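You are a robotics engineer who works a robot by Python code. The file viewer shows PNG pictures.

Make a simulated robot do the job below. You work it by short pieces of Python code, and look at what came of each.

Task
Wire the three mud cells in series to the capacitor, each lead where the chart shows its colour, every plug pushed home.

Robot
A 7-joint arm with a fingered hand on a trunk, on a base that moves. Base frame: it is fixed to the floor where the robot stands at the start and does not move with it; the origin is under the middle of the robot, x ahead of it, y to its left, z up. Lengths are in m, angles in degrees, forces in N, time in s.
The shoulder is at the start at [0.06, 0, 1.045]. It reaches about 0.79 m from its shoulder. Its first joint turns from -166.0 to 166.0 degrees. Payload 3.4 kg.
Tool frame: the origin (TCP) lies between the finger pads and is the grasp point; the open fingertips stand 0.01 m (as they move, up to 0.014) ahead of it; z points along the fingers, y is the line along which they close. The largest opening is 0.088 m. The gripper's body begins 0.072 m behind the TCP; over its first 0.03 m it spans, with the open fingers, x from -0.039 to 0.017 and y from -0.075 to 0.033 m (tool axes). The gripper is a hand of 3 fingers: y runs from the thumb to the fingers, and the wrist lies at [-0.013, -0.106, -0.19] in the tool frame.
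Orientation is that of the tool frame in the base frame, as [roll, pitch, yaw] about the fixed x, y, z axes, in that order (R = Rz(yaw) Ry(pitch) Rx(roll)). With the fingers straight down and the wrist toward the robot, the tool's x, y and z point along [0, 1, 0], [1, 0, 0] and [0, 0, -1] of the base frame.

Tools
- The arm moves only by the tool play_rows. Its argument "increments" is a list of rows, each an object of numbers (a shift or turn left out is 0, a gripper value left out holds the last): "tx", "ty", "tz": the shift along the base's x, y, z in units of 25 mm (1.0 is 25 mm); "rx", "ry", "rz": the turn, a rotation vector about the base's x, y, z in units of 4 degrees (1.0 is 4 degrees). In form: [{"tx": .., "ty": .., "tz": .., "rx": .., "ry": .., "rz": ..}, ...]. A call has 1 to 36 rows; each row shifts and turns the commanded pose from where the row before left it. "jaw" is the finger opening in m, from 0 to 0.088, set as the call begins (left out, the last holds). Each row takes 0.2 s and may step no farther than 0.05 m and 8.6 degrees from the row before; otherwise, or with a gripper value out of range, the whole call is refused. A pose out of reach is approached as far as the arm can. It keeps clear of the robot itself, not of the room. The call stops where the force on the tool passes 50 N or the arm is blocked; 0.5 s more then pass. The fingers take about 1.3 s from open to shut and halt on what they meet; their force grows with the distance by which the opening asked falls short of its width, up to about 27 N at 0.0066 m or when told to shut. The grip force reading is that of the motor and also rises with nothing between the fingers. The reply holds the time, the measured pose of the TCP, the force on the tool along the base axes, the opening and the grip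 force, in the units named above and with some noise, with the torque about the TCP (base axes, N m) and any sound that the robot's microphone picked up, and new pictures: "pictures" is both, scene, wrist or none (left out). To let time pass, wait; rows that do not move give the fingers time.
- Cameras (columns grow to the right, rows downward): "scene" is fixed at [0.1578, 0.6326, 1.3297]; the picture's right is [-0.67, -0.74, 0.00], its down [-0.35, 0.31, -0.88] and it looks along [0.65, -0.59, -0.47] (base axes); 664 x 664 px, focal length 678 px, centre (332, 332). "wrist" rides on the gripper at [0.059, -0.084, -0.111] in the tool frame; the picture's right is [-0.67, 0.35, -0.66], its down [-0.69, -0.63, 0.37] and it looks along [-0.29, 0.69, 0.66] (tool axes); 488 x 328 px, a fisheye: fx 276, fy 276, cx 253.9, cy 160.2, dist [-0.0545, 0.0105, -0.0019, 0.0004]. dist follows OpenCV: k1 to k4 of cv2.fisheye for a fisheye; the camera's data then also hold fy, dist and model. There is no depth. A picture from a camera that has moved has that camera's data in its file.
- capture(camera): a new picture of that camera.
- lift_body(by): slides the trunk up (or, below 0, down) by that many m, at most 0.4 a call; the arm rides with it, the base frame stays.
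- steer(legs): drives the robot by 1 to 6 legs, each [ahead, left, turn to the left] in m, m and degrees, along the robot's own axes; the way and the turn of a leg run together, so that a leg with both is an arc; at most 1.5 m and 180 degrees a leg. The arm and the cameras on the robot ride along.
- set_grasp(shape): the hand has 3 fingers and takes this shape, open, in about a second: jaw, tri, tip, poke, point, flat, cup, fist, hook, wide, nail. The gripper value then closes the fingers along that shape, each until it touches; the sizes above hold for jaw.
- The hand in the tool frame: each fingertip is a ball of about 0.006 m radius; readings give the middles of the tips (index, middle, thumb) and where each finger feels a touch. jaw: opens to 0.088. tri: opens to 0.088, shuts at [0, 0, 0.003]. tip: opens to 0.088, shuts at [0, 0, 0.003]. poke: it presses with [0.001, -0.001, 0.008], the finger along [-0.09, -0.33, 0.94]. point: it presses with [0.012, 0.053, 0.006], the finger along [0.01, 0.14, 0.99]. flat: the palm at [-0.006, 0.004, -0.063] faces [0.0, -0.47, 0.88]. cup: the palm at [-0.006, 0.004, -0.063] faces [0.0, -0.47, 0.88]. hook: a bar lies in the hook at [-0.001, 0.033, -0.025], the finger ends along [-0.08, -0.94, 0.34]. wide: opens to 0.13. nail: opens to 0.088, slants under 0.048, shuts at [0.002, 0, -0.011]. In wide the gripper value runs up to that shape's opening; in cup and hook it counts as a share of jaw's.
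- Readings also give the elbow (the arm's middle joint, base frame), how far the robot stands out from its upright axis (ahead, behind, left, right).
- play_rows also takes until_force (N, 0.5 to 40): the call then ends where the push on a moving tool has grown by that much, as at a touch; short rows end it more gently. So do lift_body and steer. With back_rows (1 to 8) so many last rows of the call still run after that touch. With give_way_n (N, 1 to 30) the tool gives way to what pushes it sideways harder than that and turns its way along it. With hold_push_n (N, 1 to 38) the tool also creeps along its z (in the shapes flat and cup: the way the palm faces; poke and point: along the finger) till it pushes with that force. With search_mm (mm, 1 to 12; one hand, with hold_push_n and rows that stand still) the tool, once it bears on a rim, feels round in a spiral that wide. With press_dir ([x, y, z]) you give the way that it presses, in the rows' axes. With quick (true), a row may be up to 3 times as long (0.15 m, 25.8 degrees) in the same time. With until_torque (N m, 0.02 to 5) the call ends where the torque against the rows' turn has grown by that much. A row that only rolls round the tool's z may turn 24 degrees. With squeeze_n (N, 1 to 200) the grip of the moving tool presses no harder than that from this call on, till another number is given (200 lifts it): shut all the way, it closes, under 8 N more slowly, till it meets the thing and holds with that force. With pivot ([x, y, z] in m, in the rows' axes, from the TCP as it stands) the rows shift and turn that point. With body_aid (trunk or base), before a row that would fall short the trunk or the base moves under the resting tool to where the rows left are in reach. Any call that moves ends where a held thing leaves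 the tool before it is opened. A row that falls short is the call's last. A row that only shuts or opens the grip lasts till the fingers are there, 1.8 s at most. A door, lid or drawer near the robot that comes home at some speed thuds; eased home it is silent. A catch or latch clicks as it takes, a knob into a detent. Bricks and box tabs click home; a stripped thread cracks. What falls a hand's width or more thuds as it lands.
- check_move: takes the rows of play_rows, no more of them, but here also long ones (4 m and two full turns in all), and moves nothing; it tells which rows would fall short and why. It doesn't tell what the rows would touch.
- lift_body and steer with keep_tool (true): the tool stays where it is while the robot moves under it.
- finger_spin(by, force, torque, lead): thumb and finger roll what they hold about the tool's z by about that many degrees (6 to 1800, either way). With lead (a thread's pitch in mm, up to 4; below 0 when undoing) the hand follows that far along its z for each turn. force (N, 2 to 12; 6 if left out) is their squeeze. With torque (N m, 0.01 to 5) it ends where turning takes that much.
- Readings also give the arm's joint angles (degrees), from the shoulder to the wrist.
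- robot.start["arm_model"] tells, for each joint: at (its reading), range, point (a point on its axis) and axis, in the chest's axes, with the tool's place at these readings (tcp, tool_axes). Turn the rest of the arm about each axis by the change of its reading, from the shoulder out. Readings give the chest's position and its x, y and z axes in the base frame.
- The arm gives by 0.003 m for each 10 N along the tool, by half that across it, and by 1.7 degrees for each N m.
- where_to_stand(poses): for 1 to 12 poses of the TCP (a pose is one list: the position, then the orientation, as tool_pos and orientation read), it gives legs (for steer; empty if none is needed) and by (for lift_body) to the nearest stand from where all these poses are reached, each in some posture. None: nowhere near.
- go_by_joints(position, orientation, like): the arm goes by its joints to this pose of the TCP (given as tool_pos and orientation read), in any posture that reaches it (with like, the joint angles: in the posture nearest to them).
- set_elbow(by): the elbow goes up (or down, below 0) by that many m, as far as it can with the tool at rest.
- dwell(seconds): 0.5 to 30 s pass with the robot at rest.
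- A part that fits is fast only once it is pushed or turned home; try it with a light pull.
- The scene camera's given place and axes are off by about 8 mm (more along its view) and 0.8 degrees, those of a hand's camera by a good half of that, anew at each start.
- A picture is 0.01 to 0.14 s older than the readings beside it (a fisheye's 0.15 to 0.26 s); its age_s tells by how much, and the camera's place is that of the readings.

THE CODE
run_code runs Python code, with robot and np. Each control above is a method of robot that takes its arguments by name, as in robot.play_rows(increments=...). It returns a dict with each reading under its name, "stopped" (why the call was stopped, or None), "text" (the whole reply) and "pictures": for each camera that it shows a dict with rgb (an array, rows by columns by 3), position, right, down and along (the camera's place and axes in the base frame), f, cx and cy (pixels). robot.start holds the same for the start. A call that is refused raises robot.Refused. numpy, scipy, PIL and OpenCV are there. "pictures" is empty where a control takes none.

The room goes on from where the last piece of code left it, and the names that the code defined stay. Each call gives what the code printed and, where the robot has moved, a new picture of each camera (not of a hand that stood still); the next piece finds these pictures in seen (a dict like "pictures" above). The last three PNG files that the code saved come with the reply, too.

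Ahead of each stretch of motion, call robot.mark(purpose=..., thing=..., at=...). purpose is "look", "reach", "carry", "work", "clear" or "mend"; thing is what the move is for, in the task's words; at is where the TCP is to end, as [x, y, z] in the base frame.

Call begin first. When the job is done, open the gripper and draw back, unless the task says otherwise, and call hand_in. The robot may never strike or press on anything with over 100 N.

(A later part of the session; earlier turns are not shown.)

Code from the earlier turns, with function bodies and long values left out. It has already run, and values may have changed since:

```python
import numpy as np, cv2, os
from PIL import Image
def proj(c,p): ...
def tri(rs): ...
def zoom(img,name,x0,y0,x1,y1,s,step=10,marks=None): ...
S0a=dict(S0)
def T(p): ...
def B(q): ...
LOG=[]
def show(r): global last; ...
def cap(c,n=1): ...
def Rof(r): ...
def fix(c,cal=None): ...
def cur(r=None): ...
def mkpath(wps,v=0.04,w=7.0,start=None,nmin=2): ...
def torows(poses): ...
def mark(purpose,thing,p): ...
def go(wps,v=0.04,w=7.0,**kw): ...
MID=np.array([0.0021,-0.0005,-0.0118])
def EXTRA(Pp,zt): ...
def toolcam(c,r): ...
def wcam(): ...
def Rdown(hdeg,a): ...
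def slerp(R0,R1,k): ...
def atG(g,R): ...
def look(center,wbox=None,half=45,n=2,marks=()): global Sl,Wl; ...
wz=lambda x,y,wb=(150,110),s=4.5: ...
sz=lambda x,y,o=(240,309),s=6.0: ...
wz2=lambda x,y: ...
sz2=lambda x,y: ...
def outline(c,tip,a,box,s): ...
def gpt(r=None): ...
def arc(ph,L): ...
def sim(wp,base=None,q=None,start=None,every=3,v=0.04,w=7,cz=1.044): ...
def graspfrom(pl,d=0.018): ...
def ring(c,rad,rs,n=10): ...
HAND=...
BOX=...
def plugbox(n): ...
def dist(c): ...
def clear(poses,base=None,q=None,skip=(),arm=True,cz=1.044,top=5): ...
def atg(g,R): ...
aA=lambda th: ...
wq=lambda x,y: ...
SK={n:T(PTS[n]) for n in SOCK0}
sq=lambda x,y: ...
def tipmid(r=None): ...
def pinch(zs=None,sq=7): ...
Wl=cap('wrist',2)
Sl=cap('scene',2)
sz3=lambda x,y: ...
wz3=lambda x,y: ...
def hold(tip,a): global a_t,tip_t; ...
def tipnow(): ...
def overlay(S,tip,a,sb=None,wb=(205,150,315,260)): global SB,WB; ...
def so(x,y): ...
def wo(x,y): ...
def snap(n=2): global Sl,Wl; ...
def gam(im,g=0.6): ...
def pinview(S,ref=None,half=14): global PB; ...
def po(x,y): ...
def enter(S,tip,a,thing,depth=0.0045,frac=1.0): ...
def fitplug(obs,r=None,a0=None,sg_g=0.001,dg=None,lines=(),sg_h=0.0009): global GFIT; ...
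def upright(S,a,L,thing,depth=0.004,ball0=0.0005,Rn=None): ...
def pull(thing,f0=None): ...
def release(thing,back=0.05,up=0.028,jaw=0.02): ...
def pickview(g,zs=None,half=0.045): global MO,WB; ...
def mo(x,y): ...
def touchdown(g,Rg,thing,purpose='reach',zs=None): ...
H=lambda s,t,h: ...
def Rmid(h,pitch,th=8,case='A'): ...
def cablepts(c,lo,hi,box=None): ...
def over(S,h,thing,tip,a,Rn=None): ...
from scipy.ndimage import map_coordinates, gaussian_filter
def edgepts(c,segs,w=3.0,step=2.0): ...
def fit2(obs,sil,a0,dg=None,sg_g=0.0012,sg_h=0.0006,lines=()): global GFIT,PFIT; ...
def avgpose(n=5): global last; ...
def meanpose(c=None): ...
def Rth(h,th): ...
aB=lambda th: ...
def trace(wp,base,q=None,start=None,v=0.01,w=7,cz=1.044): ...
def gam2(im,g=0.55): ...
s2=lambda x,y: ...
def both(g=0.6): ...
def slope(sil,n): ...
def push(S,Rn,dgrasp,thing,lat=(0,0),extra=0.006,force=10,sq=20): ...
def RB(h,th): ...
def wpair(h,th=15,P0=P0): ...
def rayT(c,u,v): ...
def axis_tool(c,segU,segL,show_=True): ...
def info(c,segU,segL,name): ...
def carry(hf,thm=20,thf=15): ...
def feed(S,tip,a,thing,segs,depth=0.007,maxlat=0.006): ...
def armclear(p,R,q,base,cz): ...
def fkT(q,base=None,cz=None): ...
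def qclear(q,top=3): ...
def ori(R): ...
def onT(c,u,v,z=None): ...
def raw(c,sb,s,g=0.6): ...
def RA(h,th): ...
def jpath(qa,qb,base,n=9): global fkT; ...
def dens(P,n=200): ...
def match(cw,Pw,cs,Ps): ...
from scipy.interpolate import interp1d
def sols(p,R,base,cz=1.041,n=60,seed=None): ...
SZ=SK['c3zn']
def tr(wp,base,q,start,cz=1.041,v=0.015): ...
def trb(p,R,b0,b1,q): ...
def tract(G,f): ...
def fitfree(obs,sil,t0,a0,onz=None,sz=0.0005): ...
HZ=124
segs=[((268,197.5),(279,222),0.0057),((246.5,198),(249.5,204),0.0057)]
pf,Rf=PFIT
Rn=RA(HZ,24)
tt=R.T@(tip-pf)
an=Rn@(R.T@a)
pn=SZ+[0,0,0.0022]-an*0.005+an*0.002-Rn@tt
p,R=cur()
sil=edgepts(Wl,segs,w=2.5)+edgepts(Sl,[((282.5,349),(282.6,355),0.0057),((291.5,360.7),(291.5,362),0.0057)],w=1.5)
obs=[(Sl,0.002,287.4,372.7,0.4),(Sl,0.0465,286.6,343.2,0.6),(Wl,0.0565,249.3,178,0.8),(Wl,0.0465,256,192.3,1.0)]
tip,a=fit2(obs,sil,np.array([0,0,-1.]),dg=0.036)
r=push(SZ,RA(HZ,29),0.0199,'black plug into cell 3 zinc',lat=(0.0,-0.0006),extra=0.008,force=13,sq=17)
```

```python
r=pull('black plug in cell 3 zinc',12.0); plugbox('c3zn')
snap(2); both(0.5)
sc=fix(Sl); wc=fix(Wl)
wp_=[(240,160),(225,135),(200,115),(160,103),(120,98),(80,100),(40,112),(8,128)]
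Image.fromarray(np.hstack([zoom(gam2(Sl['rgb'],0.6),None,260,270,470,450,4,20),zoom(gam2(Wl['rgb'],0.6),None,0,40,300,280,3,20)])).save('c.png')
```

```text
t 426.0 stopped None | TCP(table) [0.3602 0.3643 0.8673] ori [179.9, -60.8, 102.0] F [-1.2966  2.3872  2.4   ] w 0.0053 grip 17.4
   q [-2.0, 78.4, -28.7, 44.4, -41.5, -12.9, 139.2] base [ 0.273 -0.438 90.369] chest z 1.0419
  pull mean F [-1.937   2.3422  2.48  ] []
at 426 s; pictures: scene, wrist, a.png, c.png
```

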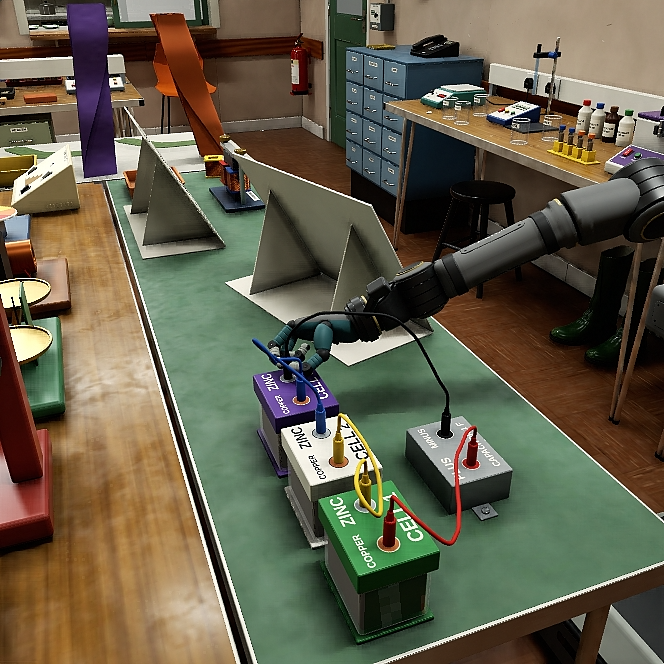

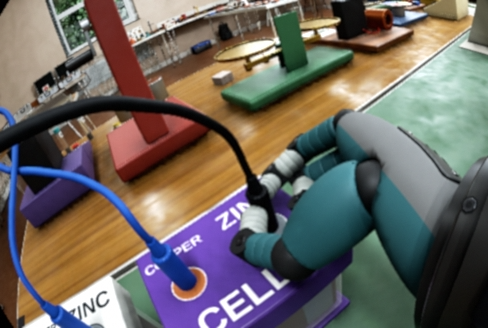

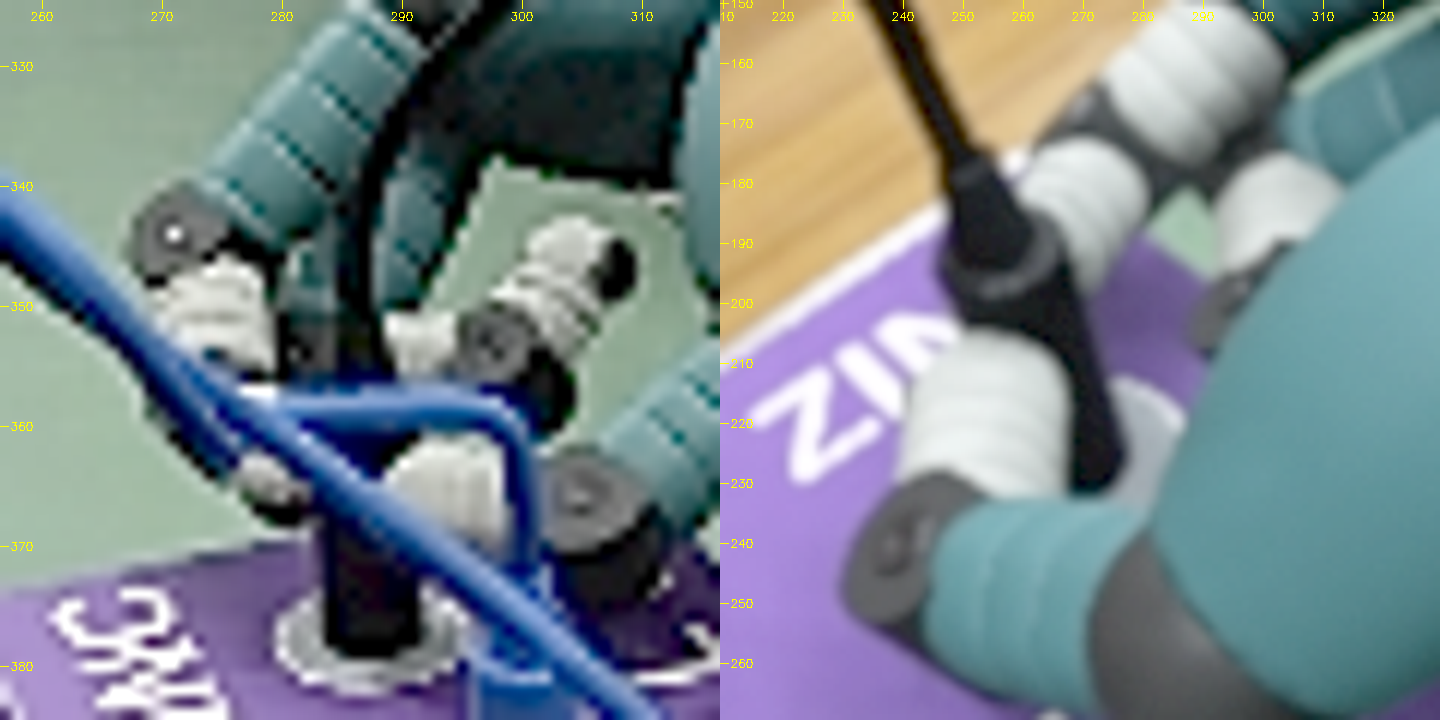

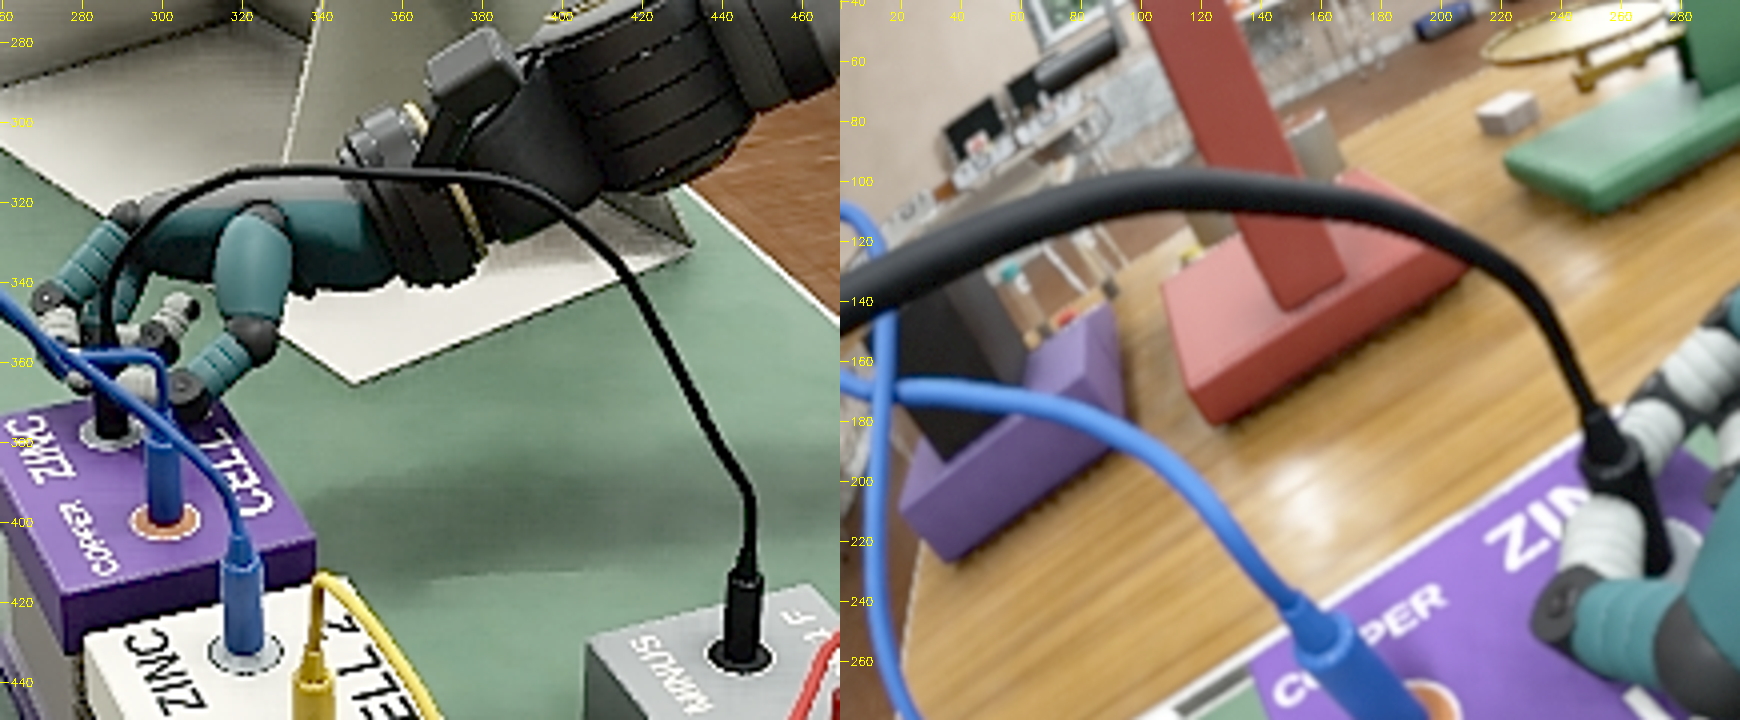

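```python
r=pull('black plug in cell 3 zinc',3.3)
snap(2); both(0.5)
sc=fix(Sl); wc=fix(Wl)
sp=np.array([(286.5,350),(287.5,340),(292,331),(300,323),(312,316),(325,312.5),(345,312.5),(365,313.5),(385,315.5),(400,322),(412,333),(425,352),(437,374),(446,392),(447,405)],float)
fs=interp1d(np.linspace(0,1,len(sp)),sp,axis=0); p,R=cur(); KC=[]
for u,v in [(240,156),(226,134),(200,116),(160,105),(120,102),(80,107),(40,122),(5,141)]:
    best=min(((sum(tri([rayT(wc,u,v),rayT(sc,*fs(k))])[1]),k) for k in np.linspace(0,0.75,200)))
    P,e=tri([rayT(wc,u,v),rayT(sc,*fs(best[1]))]); KC.append(P); print((u,v),fs(best[1]).round(0),P.round(3),np.round(e,4),'tool',(R.T@(P-p)).round(3))
print('cam',p+R@HAND['cam'][0][0])
```

```text
t 427.3 stopped None | TCP(table) [0.3608 0.3651 0.8682] ori [-179.7, -60.7, 101.5] F [-3.4402 -2.1576 -4.2   ] w 0.0051 grip 16.9
   q [-1.6, 78.2, -27.8, 44.0, -42.9, -12.3, 139.8] base [ 0.273 -0.438 90.369] chest z 1.0419
  pull mean F [-2.3649 -1.8815 -3.64  ] []
(240, 156) [288. 339.] [0.364 0.353 0.913] [0.0001 0.0001] tool [ 0.033 -0.005 -0.032]
(226, 134) [295. 328.] [0.358 0.344 0.93 ] [0. 0.] tool [ 0.046 -0.014 -0.044]
(200, 116) [312. 316.] [0.347 0.325 0.949] [0.0004 0.0004] tool [ 0.058 -0.034 -0.061]
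(160, 105) [312. 316.] [0.338 0.329 0.955] [0.0016 0.0016] tool [ 0.067 -0.039 -0.058]
(120, 102) [312. 316.] [0.329 0.332 0.96 ] [0.0019 0.0019] tool [ 0.075 -0.045 -0.054]
(80, 107) [312. 316.] [0.319 0.335 0.965] [0.0012 0.0012] tool [ 0.083 -0.052 -0.049]
(40, 122) [302. 322.] [0.303 0.353 0.967] [0. 0.] tool [ 0.096 -0.055 -0.029]
(5, 141) [290. 334.] [0.277 0.375 0.967] [0.0001 0.0001] tool [ 0.113 -0.064 -0.001]
cam [0.3266 0.2534 0.9825]
at 427 s; pictures: scene, wrist, a.png
```

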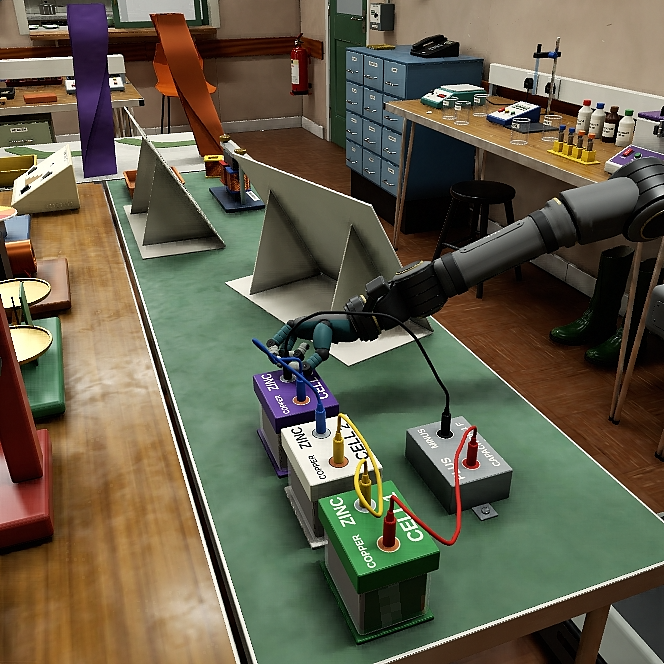

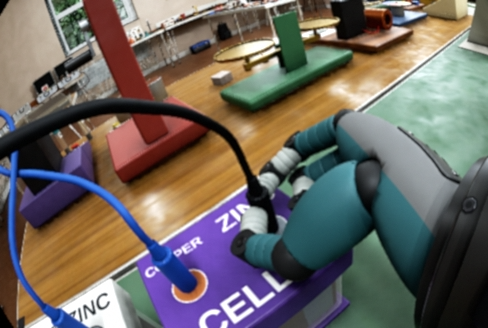

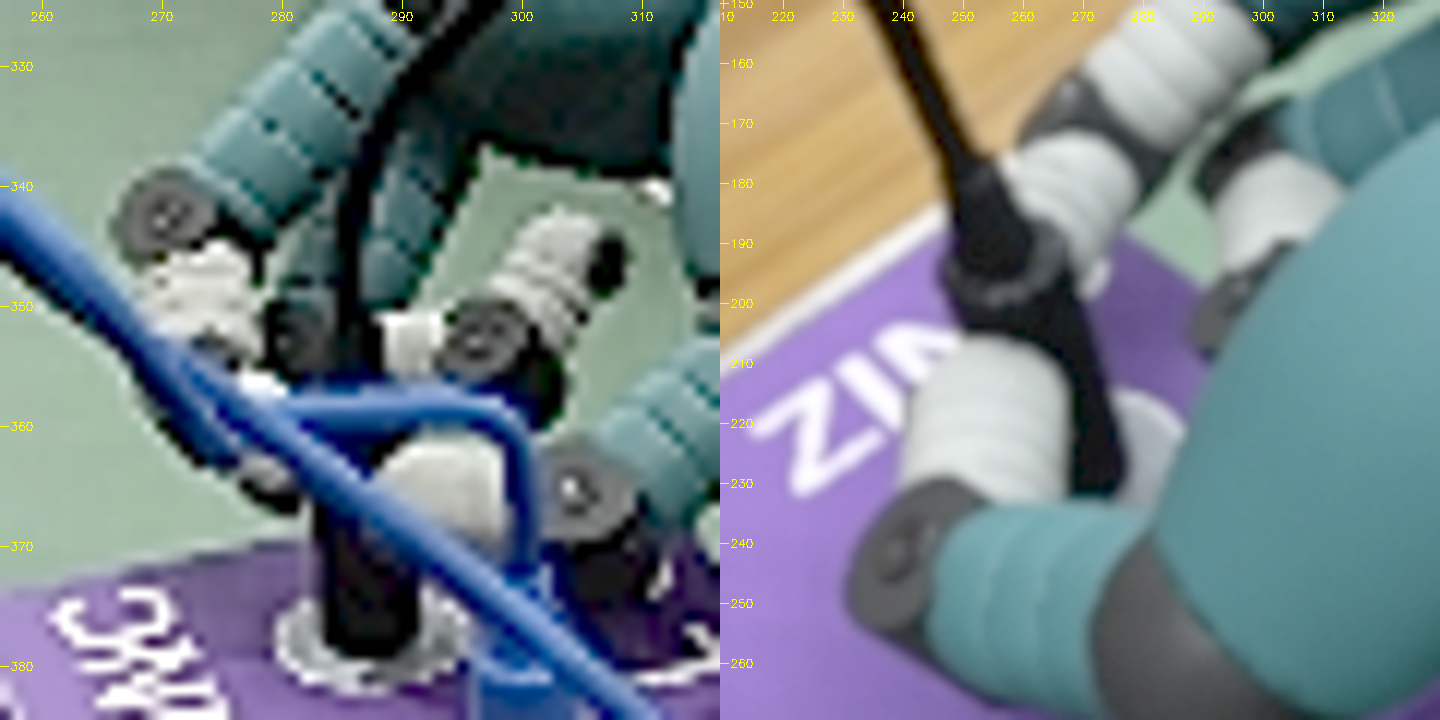

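```python
gt=MID.copy(); p,R=cur(); g0=p+R@gt; zt=R[:,2]
BOX['kloop']=(np.array([0.235,0.18,0.86]),np.array([0.30,0.29,0.975]))
wp1=[atg(g0-zt*0.035+[0.002,0,0.0],R)]
wp2=[atg([0.405,0.275,0.92],R),atg([0.41,0.17,0.975],RA(118,35))]
P_=mkpath(wp1+wp2,0.02,7); clear(P_[3:],cz=1.042,top=8); print(robot.check_move(increments=torows(P_))['text'])
mark('clear','black plug in cell 3 zinc',wp2[-1][0])
r=robot.play_rows(increments=[{'tz':-0.05},{},{}],jaw=0.024,squeeze_n=200); show(r); print(r.get('touch'))
r=go(wp1+wp2,0.02,7); print(r.get('touch'))
snap(3)
Image.fromarray(zoom(gam2(Sl['rgb'],0.65),None,235,300,535,580,4,20)).save('a.png')
Image.fromarray(zoom(gam2(Wl['rgb'],0.7),None,0,60,330,328,4,20)).save('b.png')
```

```text
clear: [(('thumb', 'c3'), 29, 0), (('fing', 'c3'), 30, 0), (('fing', 'p_c3zn'), 30, 0), (('thumb', 'p_c3zn'), 31, 0), (('cam', 'kloop'), 33, 0), (('thumb', 'bloop'), 43, 0), (('wrist', 'kloop'), 49, 0), (('thumb', 'p_c3cu'), 50, 0)] ik err 0.0 q [-29.  38. -56. 111. -38. -29. 128.]
every row is in reach
fingertips at the last pose, as now bent (base frame): [[0.748, -0.039, 0.978], [0.743, -0.077, 0.99], [0.73, -0.043, 0.976]]
t 428.6 stopped None | TCP(table) [0.3611 0.366  0.8686] ori [-179.9, -60.8, 101.6] F [-0.1132  0.2778 -0.5   ] w 0.0244 grip 0.1
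   q [-1.6, 78.3, -27.9, 43.8, -42.6, -12.4, 139.7] base [ 0.273 -0.438 90.369] chest z 1.042
None
t 431.8 stopped None | TCP(table) [0.4071 0.1763 0.9664] ori [179.7, -55.5, 96.0] F [0.2401 0.2058 0.4   ] w 0.024 grip 0.0
   q [-24.0, 32.9, -47.8, 112.5, -33.0, -26.2, 117.5] base [ 0.273 -0.438 90.369] chest z 1.0402
   rows 14 err mm [-0.6  1.4  0.1] deg 0.53
None
at 432 s; pictures: scene, wrist, a.png, b.png
```

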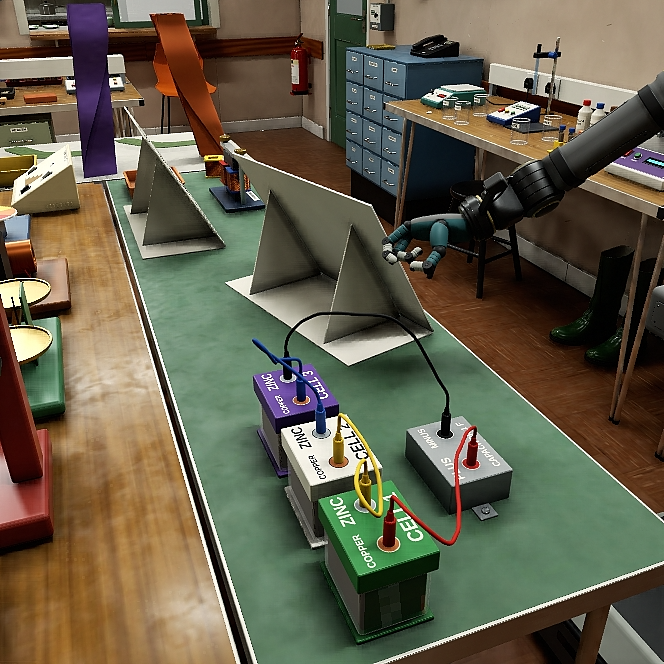

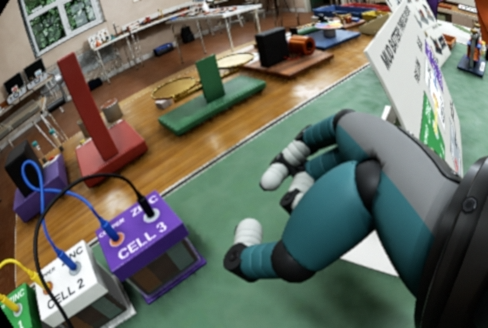

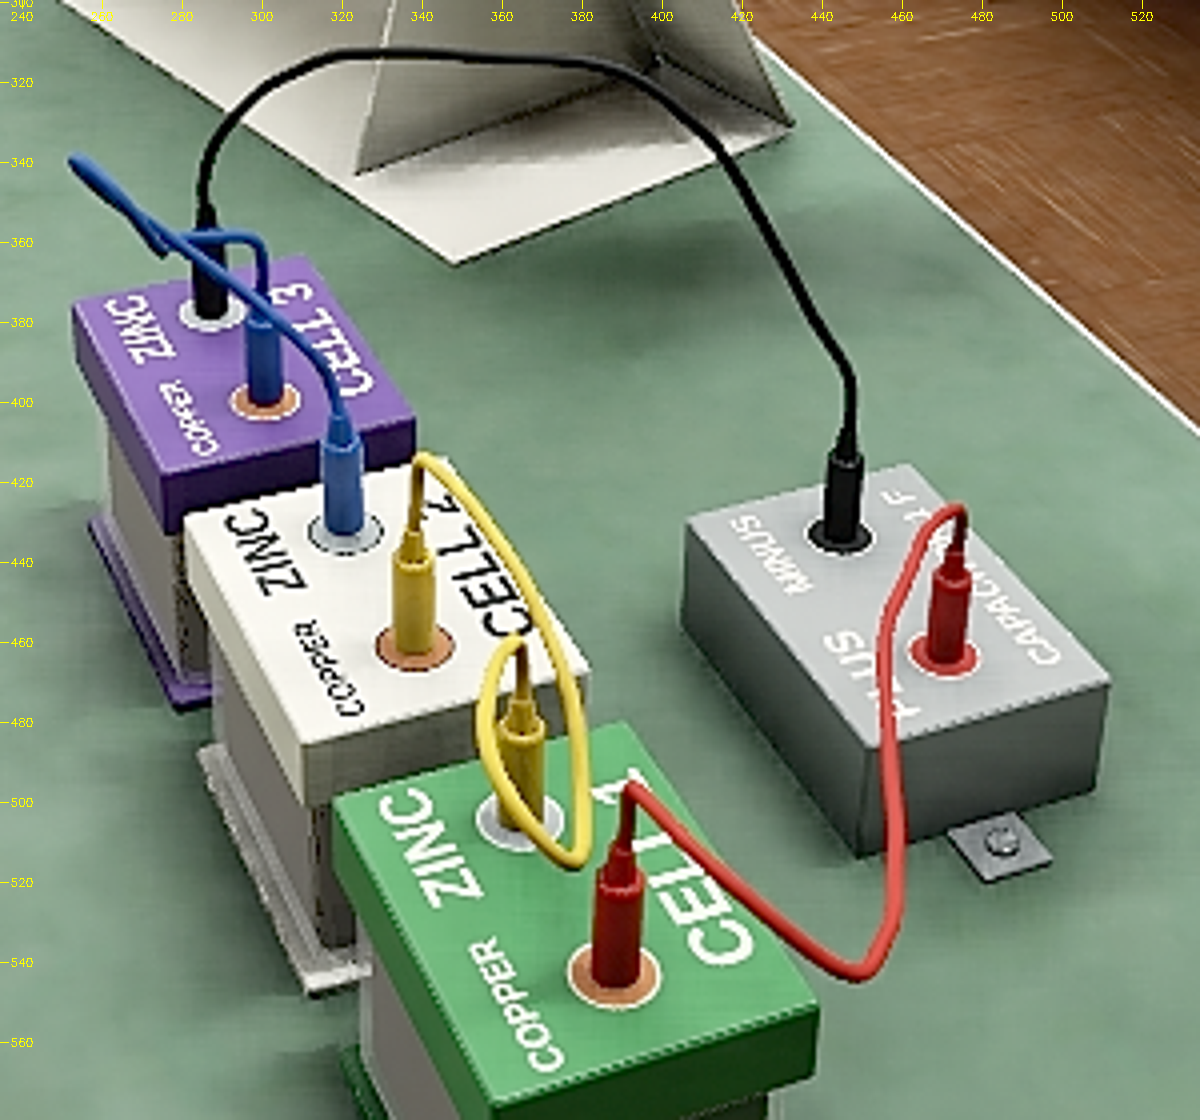

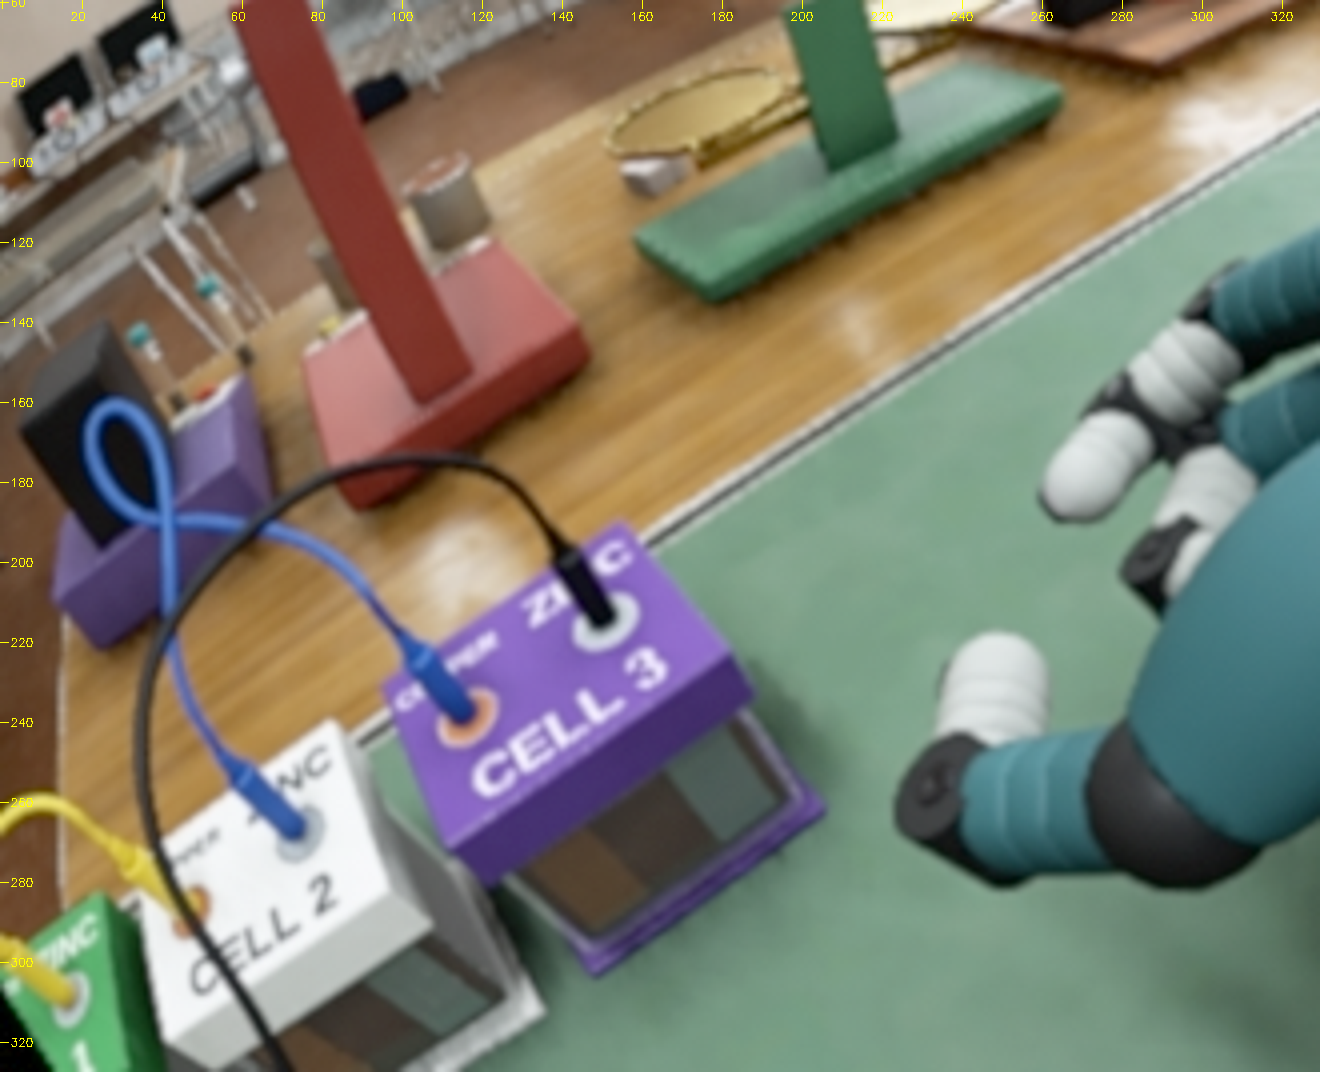

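```python
sc=fix(Sl); tiles=[]
for n in ('plus','c1cu','c1zn','c2cu','c2zn','c3cu','c3zn','minus'):
    S=SK[n]; u,v=proj(sc,B(S)); x0,y0=int(u)-13,int(v)-34
    im=zoom(gam2(Sl['rgb'],0.6),None,x0,y0,x0+26,y0+42,14,100)
    for h in (0.0,0.030):
        for an_ in np.radians(np.arange(0,360,30)):
            uu,vv=proj(sc,B(S+[0.0057*np.cos(an_),0.0057*np.sin(an_),h])); cv2.circle(im,(int((uu-x0+.5)*14),int((vv-y0+.5)*14)),2,(0,255,255),-1)
    cv2.putText(im,n,(5,25),0,0.8,(255,255,255),2); tiles.append(im)
Image.fromarray(np.vstack([np.hstack(tiles[:4]),np.hstack(tiles[4:])])).save('a.png')
d=np.abs(Sl['rgb'].astype(float)-S0a['rgb'].astype(float)).max(2)
Image.fromarray(np.hstack([S0a['rgb'].astype(np.uint8),np.repeat(np.clip(d*3,0,255).astype(np.uint8)[...,None],3,2)])).save('b.png')
```

```text
at 432 s; pictures: a.png, b.png
```

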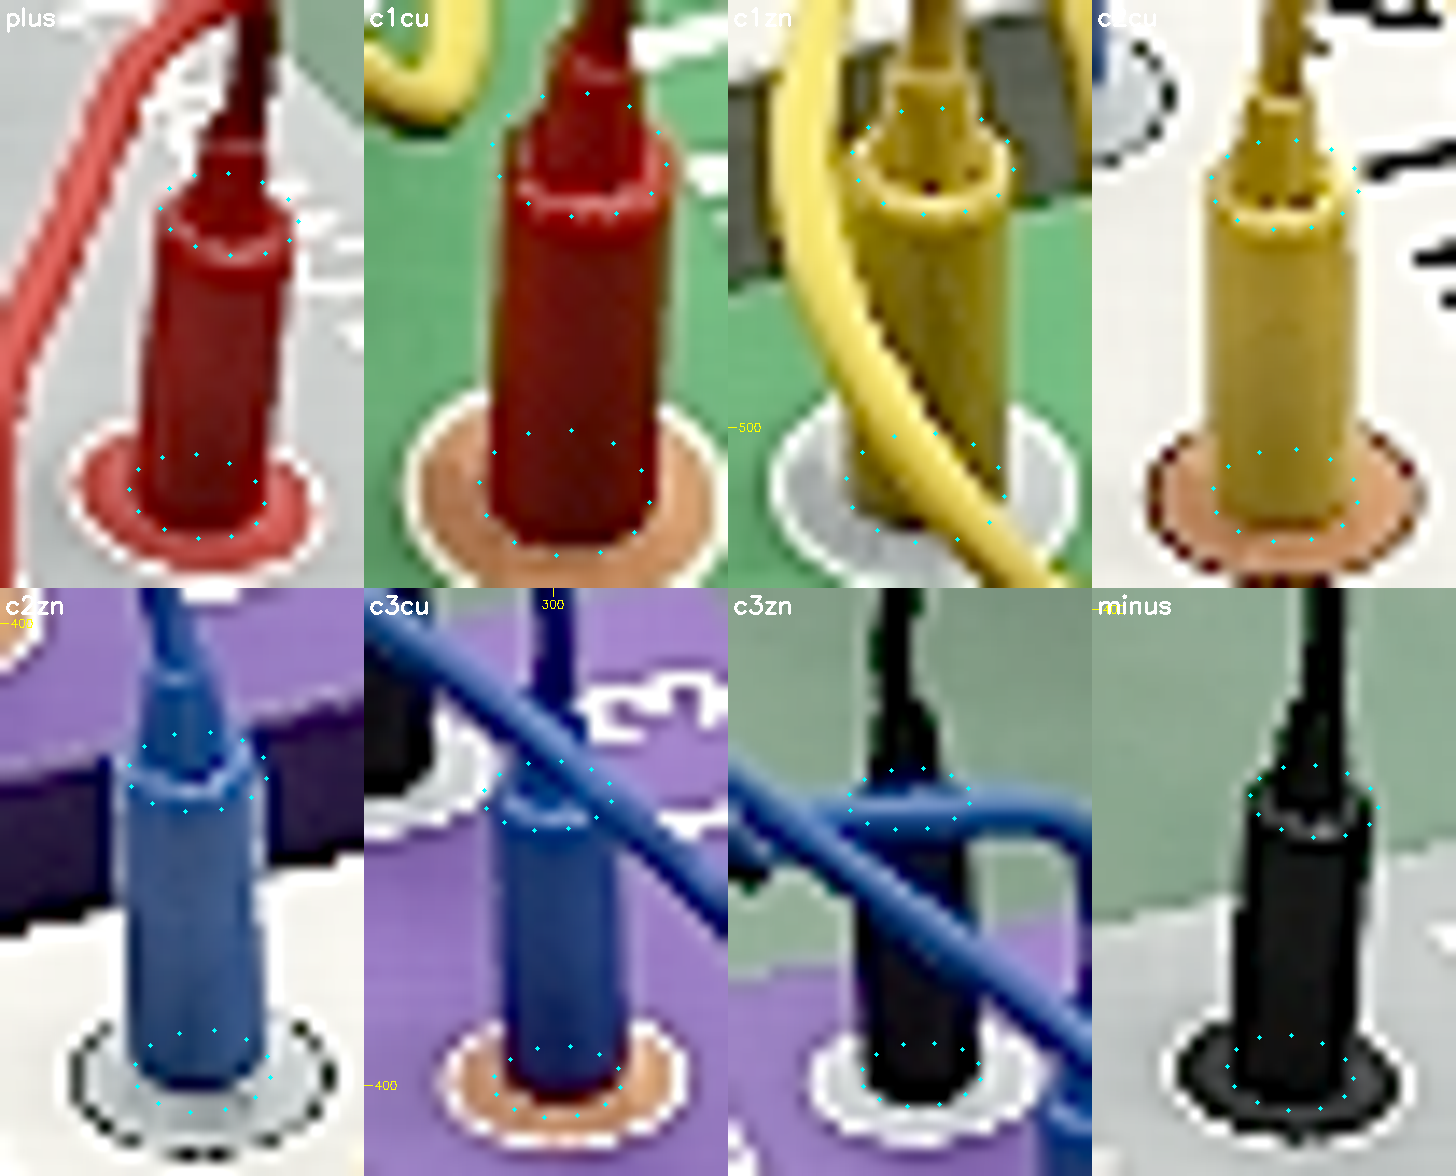

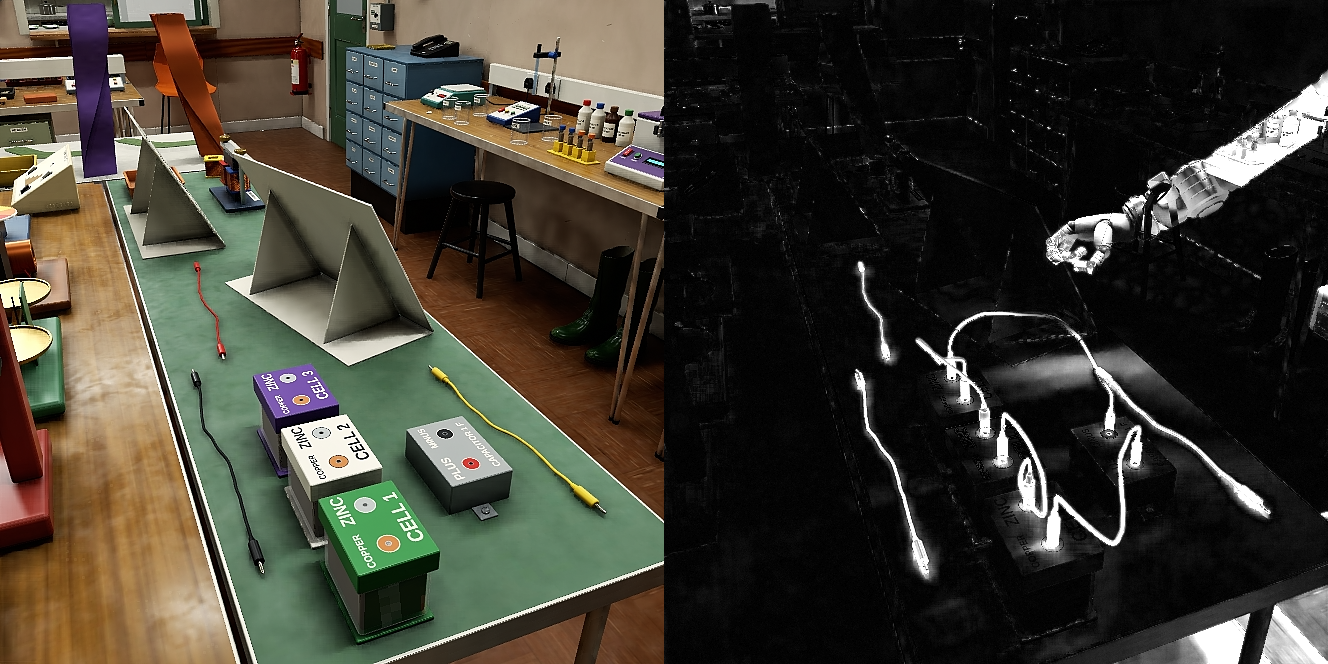

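```python
S8=cap('scene',10); sc=fix(S8); rows_=[]
for grp in (('c1cu','c1zn','c2cu','c2zn'),('c3cu','c3zn','plus','minus')):
    t1=[];t2=[]
    for n in grp:
        S=SK[n]; u,v=proj(sc,B(S)); x0,y0=int(round(u))-12,int(round(v))-9
        for src,tl in ((S8,t1),(S0a,t2)):
            im=zoom(gam2(src['rgb'],0.8),None,x0,y0,x0+24,y0+18,18,100)
            for an_ in np.radians(np.arange(0,360,30)):
                uu,vv=proj(sc,B(S+[0.0057*np.cos(an_),0.0057*np.sin(an_),0])); cv2.circle(im,(int((uu-x0+.5)*18),int((vv-y0+.5)*18)),2,(0,255,0),-1)
            cv2.circle(im,(int((u-x0+.5)*18),int((v-y0+.5)*18)),2,(255,0,255),-1)
            cv2.putText(im,n,(5,25),0,0.8,(255,0,255),2); tl.append(im)
    rows_+=[np.hstack(t1),np.hstack(t2)]
Image.fromarray(np.vstack(rows_)).save('a.png')
for n in SK:
    S=SK[n]; cpos=T(sc['position']); dirc=(cpos-S)*[1,1,0]; dirc/=np.linalg.norm(dirc)
    u,v=proj(sc,B(S+dirc*0.0057)); v1=proj(sc,B(S+dirc*0.0057+[0,0,0.001]))[1]
    ys=np.arange(v-5,v+3,0.1); pr=np.mean([np.stack([map_coordinates(S8['rgb'][...,c].astype(float),[ys,np.full_like(ys,u+o)],order=3) for c in range(3)],1) for o in (-0.7,0,0.7)],0)
    g=np.gradient(pr.sum(1)); i=g.argmax(); print(n,'foot edge above ring, mm',round((v-ys[i])/(v-v1),2))
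```

```text
c1cu foot edge above ring, mm -3.67
c1zn foot edge above ring, mm -3.8
c2cu foot edge above ring, mm -3.98
c2zn foot edge above ring, mm -1.85
c3cu foot edge above ring, mm 1.34
c3zn foot edge above ring, mm 0.15
plus foot edge above ring, mm -3.77
minus foot edge above ring, mm -3.76
at 432 s; pictures: a.png
```

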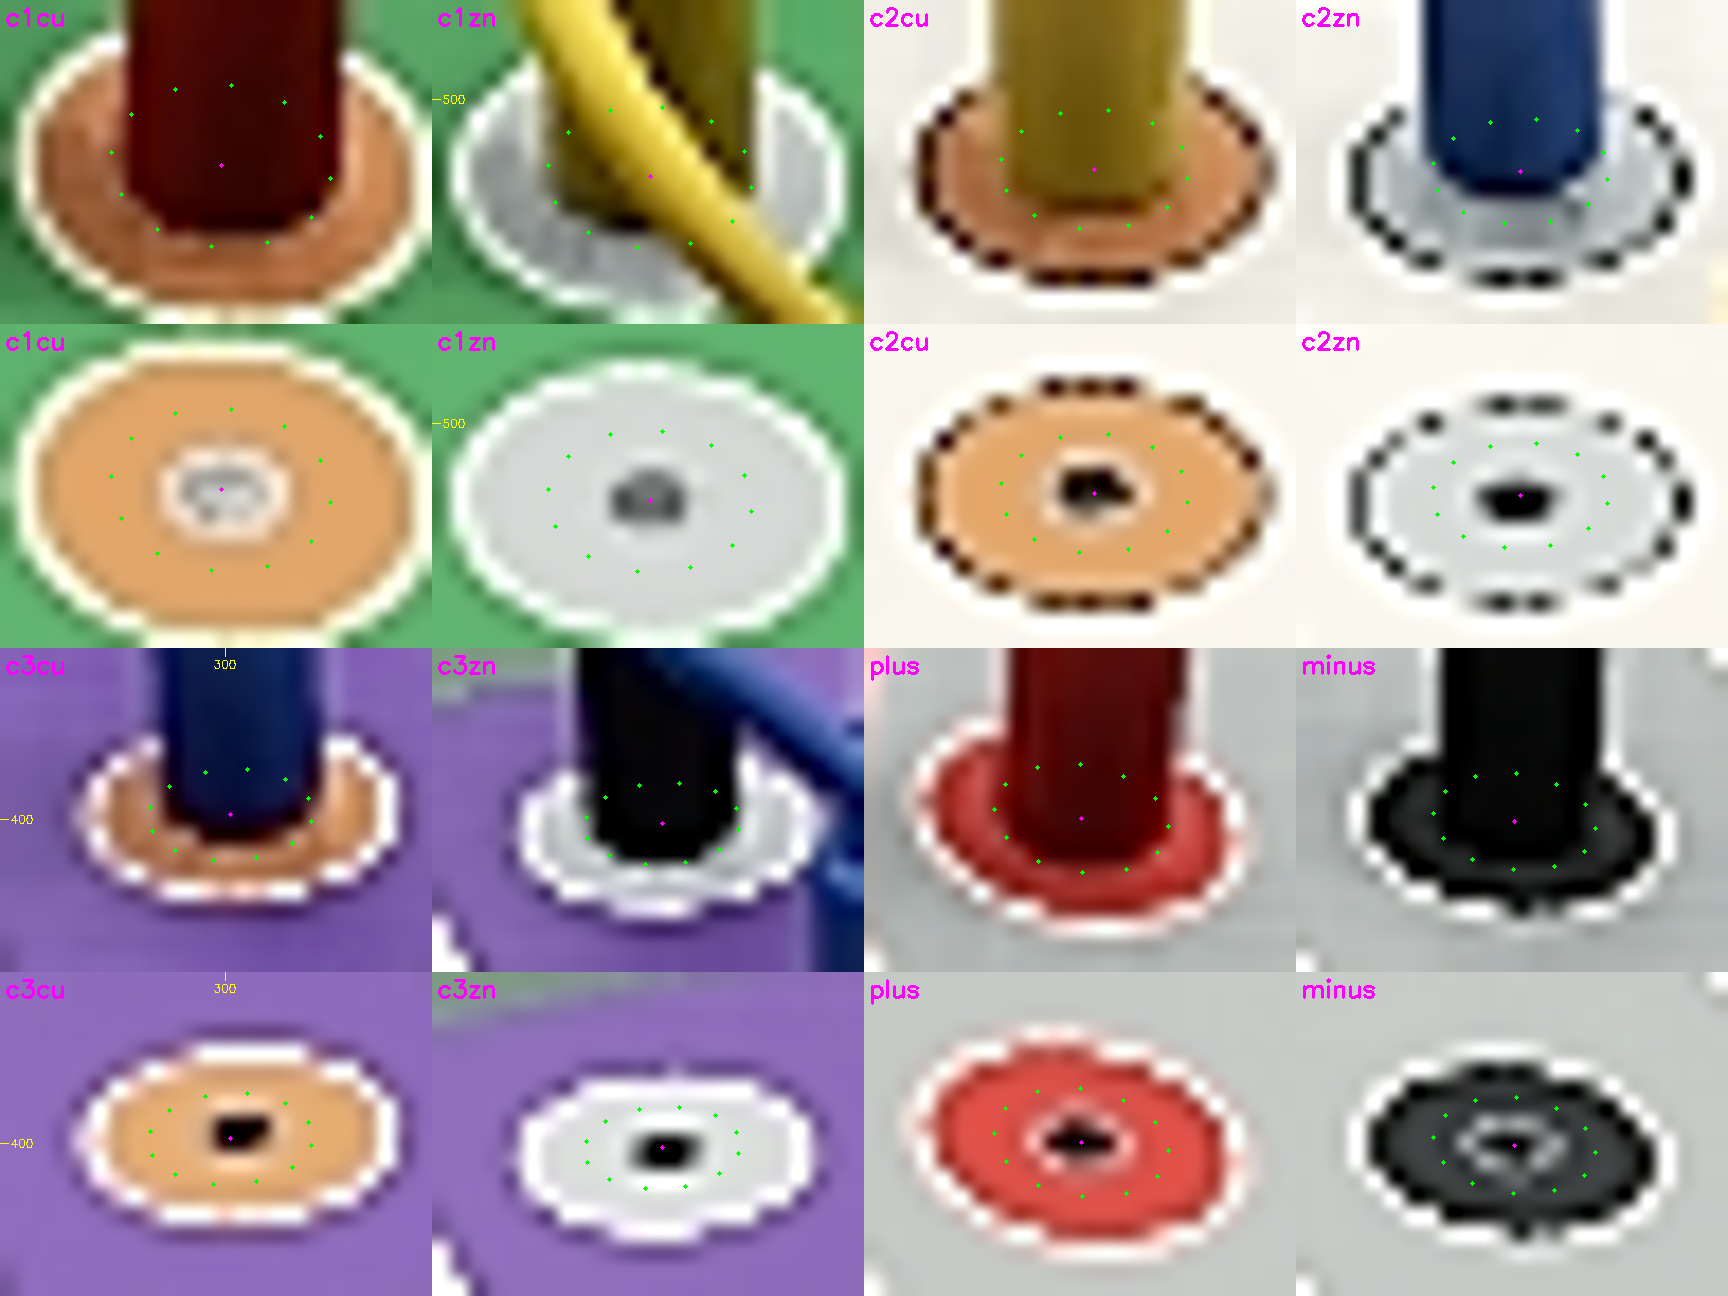

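```python
S=SK['c2zn']; tl=[]
u,v=proj(sc,B(S)); x0,y0=int(round(u))-12,int(round(v))-36
for W_,S_,l in LOG:
    if l['t'] in (143.2,146.3,148.2,149.3,161.5,286.9,431.8):
        im=zoom(gam2(S_['rgb'],0.7),None,x0,y0,x0+24,y0+46,11,5); cv2.putText(im,str(l['t']),(60,60),0,0.8,(255,0,255),2); tl.append(im)
Image.fromarray(np.hstack(tl)).save('a.png')
c=[]
for i,(W_,S_,l) in enumerate(LOG):
    if l['t']>150:
        w=fix(W_); d=B(S)-np.array(w['position']); 
        if d@np.array(w['along'])>0:
            uu,vv=proj(w,B(S))
            if 10<uu<478 and 10<vv<318: c.append((round(np.linalg.norm(d),3),l['t'],round(np.degrees(np.arcsin(-d[2]/np.linalg.norm(d)))),round(uu),round(vv),i))
print(sorted(c))
```

```text
[(np.float64(0.149), 277.6, -1, 149, 267, 55), (np.float64(0.151), 280.9, -6, 175, 281, 57), (np.float64(0.152), 275.4, 5, 129, 250, 54), (np.float64(0.152), 279.6, -8, 180, 284, 56), (np.float64(0.199), 236.1, 29, 427, 101, 41), (np.float64(0.205), 230.4, 31, 431, 111, 40), (np.float64(0.206), 198.8, 30, 449, 99, 34), (np.float64(0.206), 205.9, 30, 449, 99, 35), (np.float64(0.207), 183.0, 30, 441, 103, 28), (np.float64(0.207), 183.0, 30, 441, 103, 29), (np.float64(0.207), 189.6, 29, 444, 99, 30), (np.float64(0.207), 191.3, 32, 422, 118, 31), (np.float64(0.21), 177.4, 32, 442, 111, 26), (np.float64(0.21), 177.4, 32, 442, 112, 27), (np.float64(0.216), 175.5, 36, 431, 137, 25), (np.float64(0.222), 241.0, 32, 419, 149, 43), (np.float64(0.222), 242.2, 33, 416, 153, 44), (np.float64(0.224), 238.9, 34, 415, 156, 42), (np.float64(0.233), 195.0, 26, 386, 103, 32), (np.float64(0.233), 195.0, 26, 386, 103, 33), (np.float64(0.252), 212.5, 35, 433, 174, 36), (np.float64(0.271), 404.0, 14, 137, 101, 96), (np.float64(0.272), 405.3, 15, 138, 100, 97), (np.float64(0.273), 401.9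, 15, 139, 101, 95), (np.float64(0.291), 215.6, 19, 347, 218, 38), (np.float64(0.291), 224.8, 18, 349, 218, 39), (np.float64(0.292), 215.6, 19, 347, 218, 37), (np.float64(0.294), 396.7, 11, 189, 173, 93), (np.float64(0.294), 398.8, 9, 180, 166, 94), (np.float64(0.296), 395.4, 15, 184, 171, 91), (np.float64(0.296), 395.4, 15, 184, 171, 92), (np.float64(0.304), 318.4, -8, 182, 244, 63), (np.float64(0.304), 354.6, 27, 277, 81, 76), (np.float64(0.304), 354.6, 27, 277, 81, 77), (np.float64(0.304), 356.4, 25, 277, 77, 78), (np.float64(0.304), 357.0, 26, 277, 77, 79), (np.float64(0.309), 320.4, -11, 192, 251, 64), (np.float64(0.309), 320.4, -11, 192, 251, 65), (np.float64(0.309), 322.6, -11, 194, 253, 66), (np.float64(0.309), 351.9, 21, 293, 93, 75), (np.float64(0.311), 286.9, 24, 29, 232, 58), (np.float64(0.314), 349.7, 23, 299, 100, 74), (np.float64(0.317), 325.8, -9, 233, 275, 68), (np.float64(0.318), 324.5, -9, 234, 276, 67), (np.float64(0.338), 348.1, 21, 266, 133, 73), (np.float64(0.343), 361.9, 30, 234, 105, 80), (np.float64(0.372), 431.8, 37, 73, 267, 107), (np.float64(0.375), 365.5, 41, 227, 161, 81), (np.float64(0.398), 314.6, 8, 389, 176, 62), (np.float64(0.448), 389.0, 50, 74, 42, 89), (np.float64(0.448), 389.0, 50, 74, 42, 90)]
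at 432 s; pictures: a.png
```

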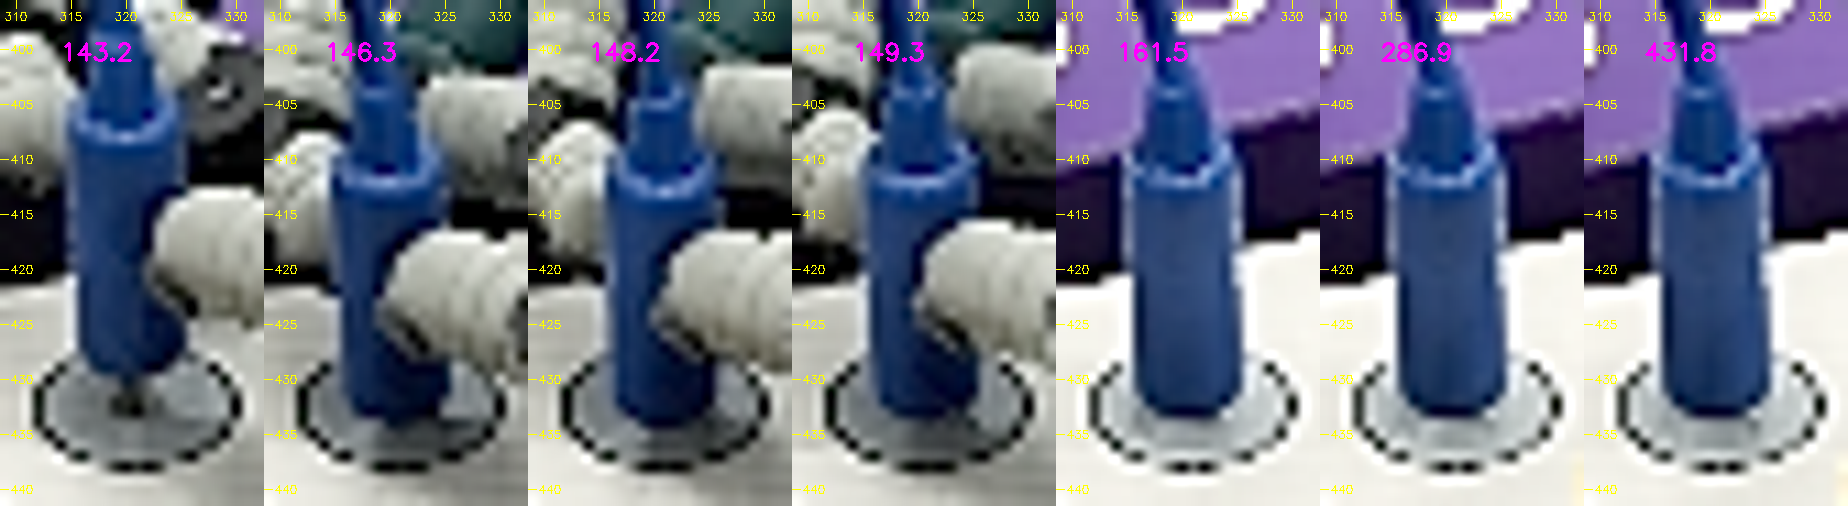

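```python
def tile(i,n,half=32,s=7):
    W_=LOG[i][0]; w=fix(W_); S=SK[n]; u,v=proj(w,B(S+[0,0,0.008])); x0,y0=int(u)-half,int(v)-half
    im=zoom(gam2(W_['rgb'],0.7),None,x0,y0,x0+2*half,y0+2*half,448/(2*half),10)[:448,:448].copy(); cv2.putText(im,'%s %s'%(n,LOG[i][2]['t']),(40,50),0,0.8,(255,0,255),2); return im
Image.fromarray(np.vstack([np.hstack([tile(55,'c2zn'),tile(54,'c2zn'),tile(55,'c3cu',24),tile(54,'c3cu',24)]),np.hstack([tile(94,'c2zn',18),tile(94,'c2cu',18),tile(94,'c3cu',18),tile(94,'c1zn',18)]),np.hstack([tile(97,'c2zn',18),tile(97,'c2cu',18),tile(97,'c3cu',18),tile(93,'c2zn',18)])])).save('a.png')
for W_,S_,l in LOG:
    if l['t'] in (141.0,143.2,146.3,148.2,149.3,70.9,71.9,73.0): print(l['t'],T(l['tool_pos']),l['wrist_force'],l.get('mean force'),[x for x in l['text'].split('\n') if x.startswith('heard') or x.startswith('stopped')])
```

```text
70.9 [0.3081 0.3658 0.872 ] [0.9, 1.7, 8.4] None ['heard: snap']
71.9 [0.3086 0.3663 0.8733] [-0.1, 0.9, 3.8] [0.5, 1.19, 3.53] []
73.0 [0.3074 0.3664 0.8741] [-0.3, -0.5, -2.4] [0.15, -0.12, -1.05] []
141.0 [0.2349 0.3616 0.8578] [-1.2, 4.3, 7.2] None []
143.2 [0.2367 0.3627 0.8735] [-0.4, -0.3, 1.1] None []
146.3 [0.2335 0.3651 0.8652] [0.8, 0.2, 7.9] None ['heard: snap']
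148.2 [0.2327 0.3637 0.8669] [-0.6, 1.2, 0.5] [0.77, 0.75, 0.09] []
149.3 [0.2312 0.3632 0.8682] [-1.8, -0.3, -2.8] [-1.37, -0.57, -1.89] []
at 432 s; pictures: a.png
```

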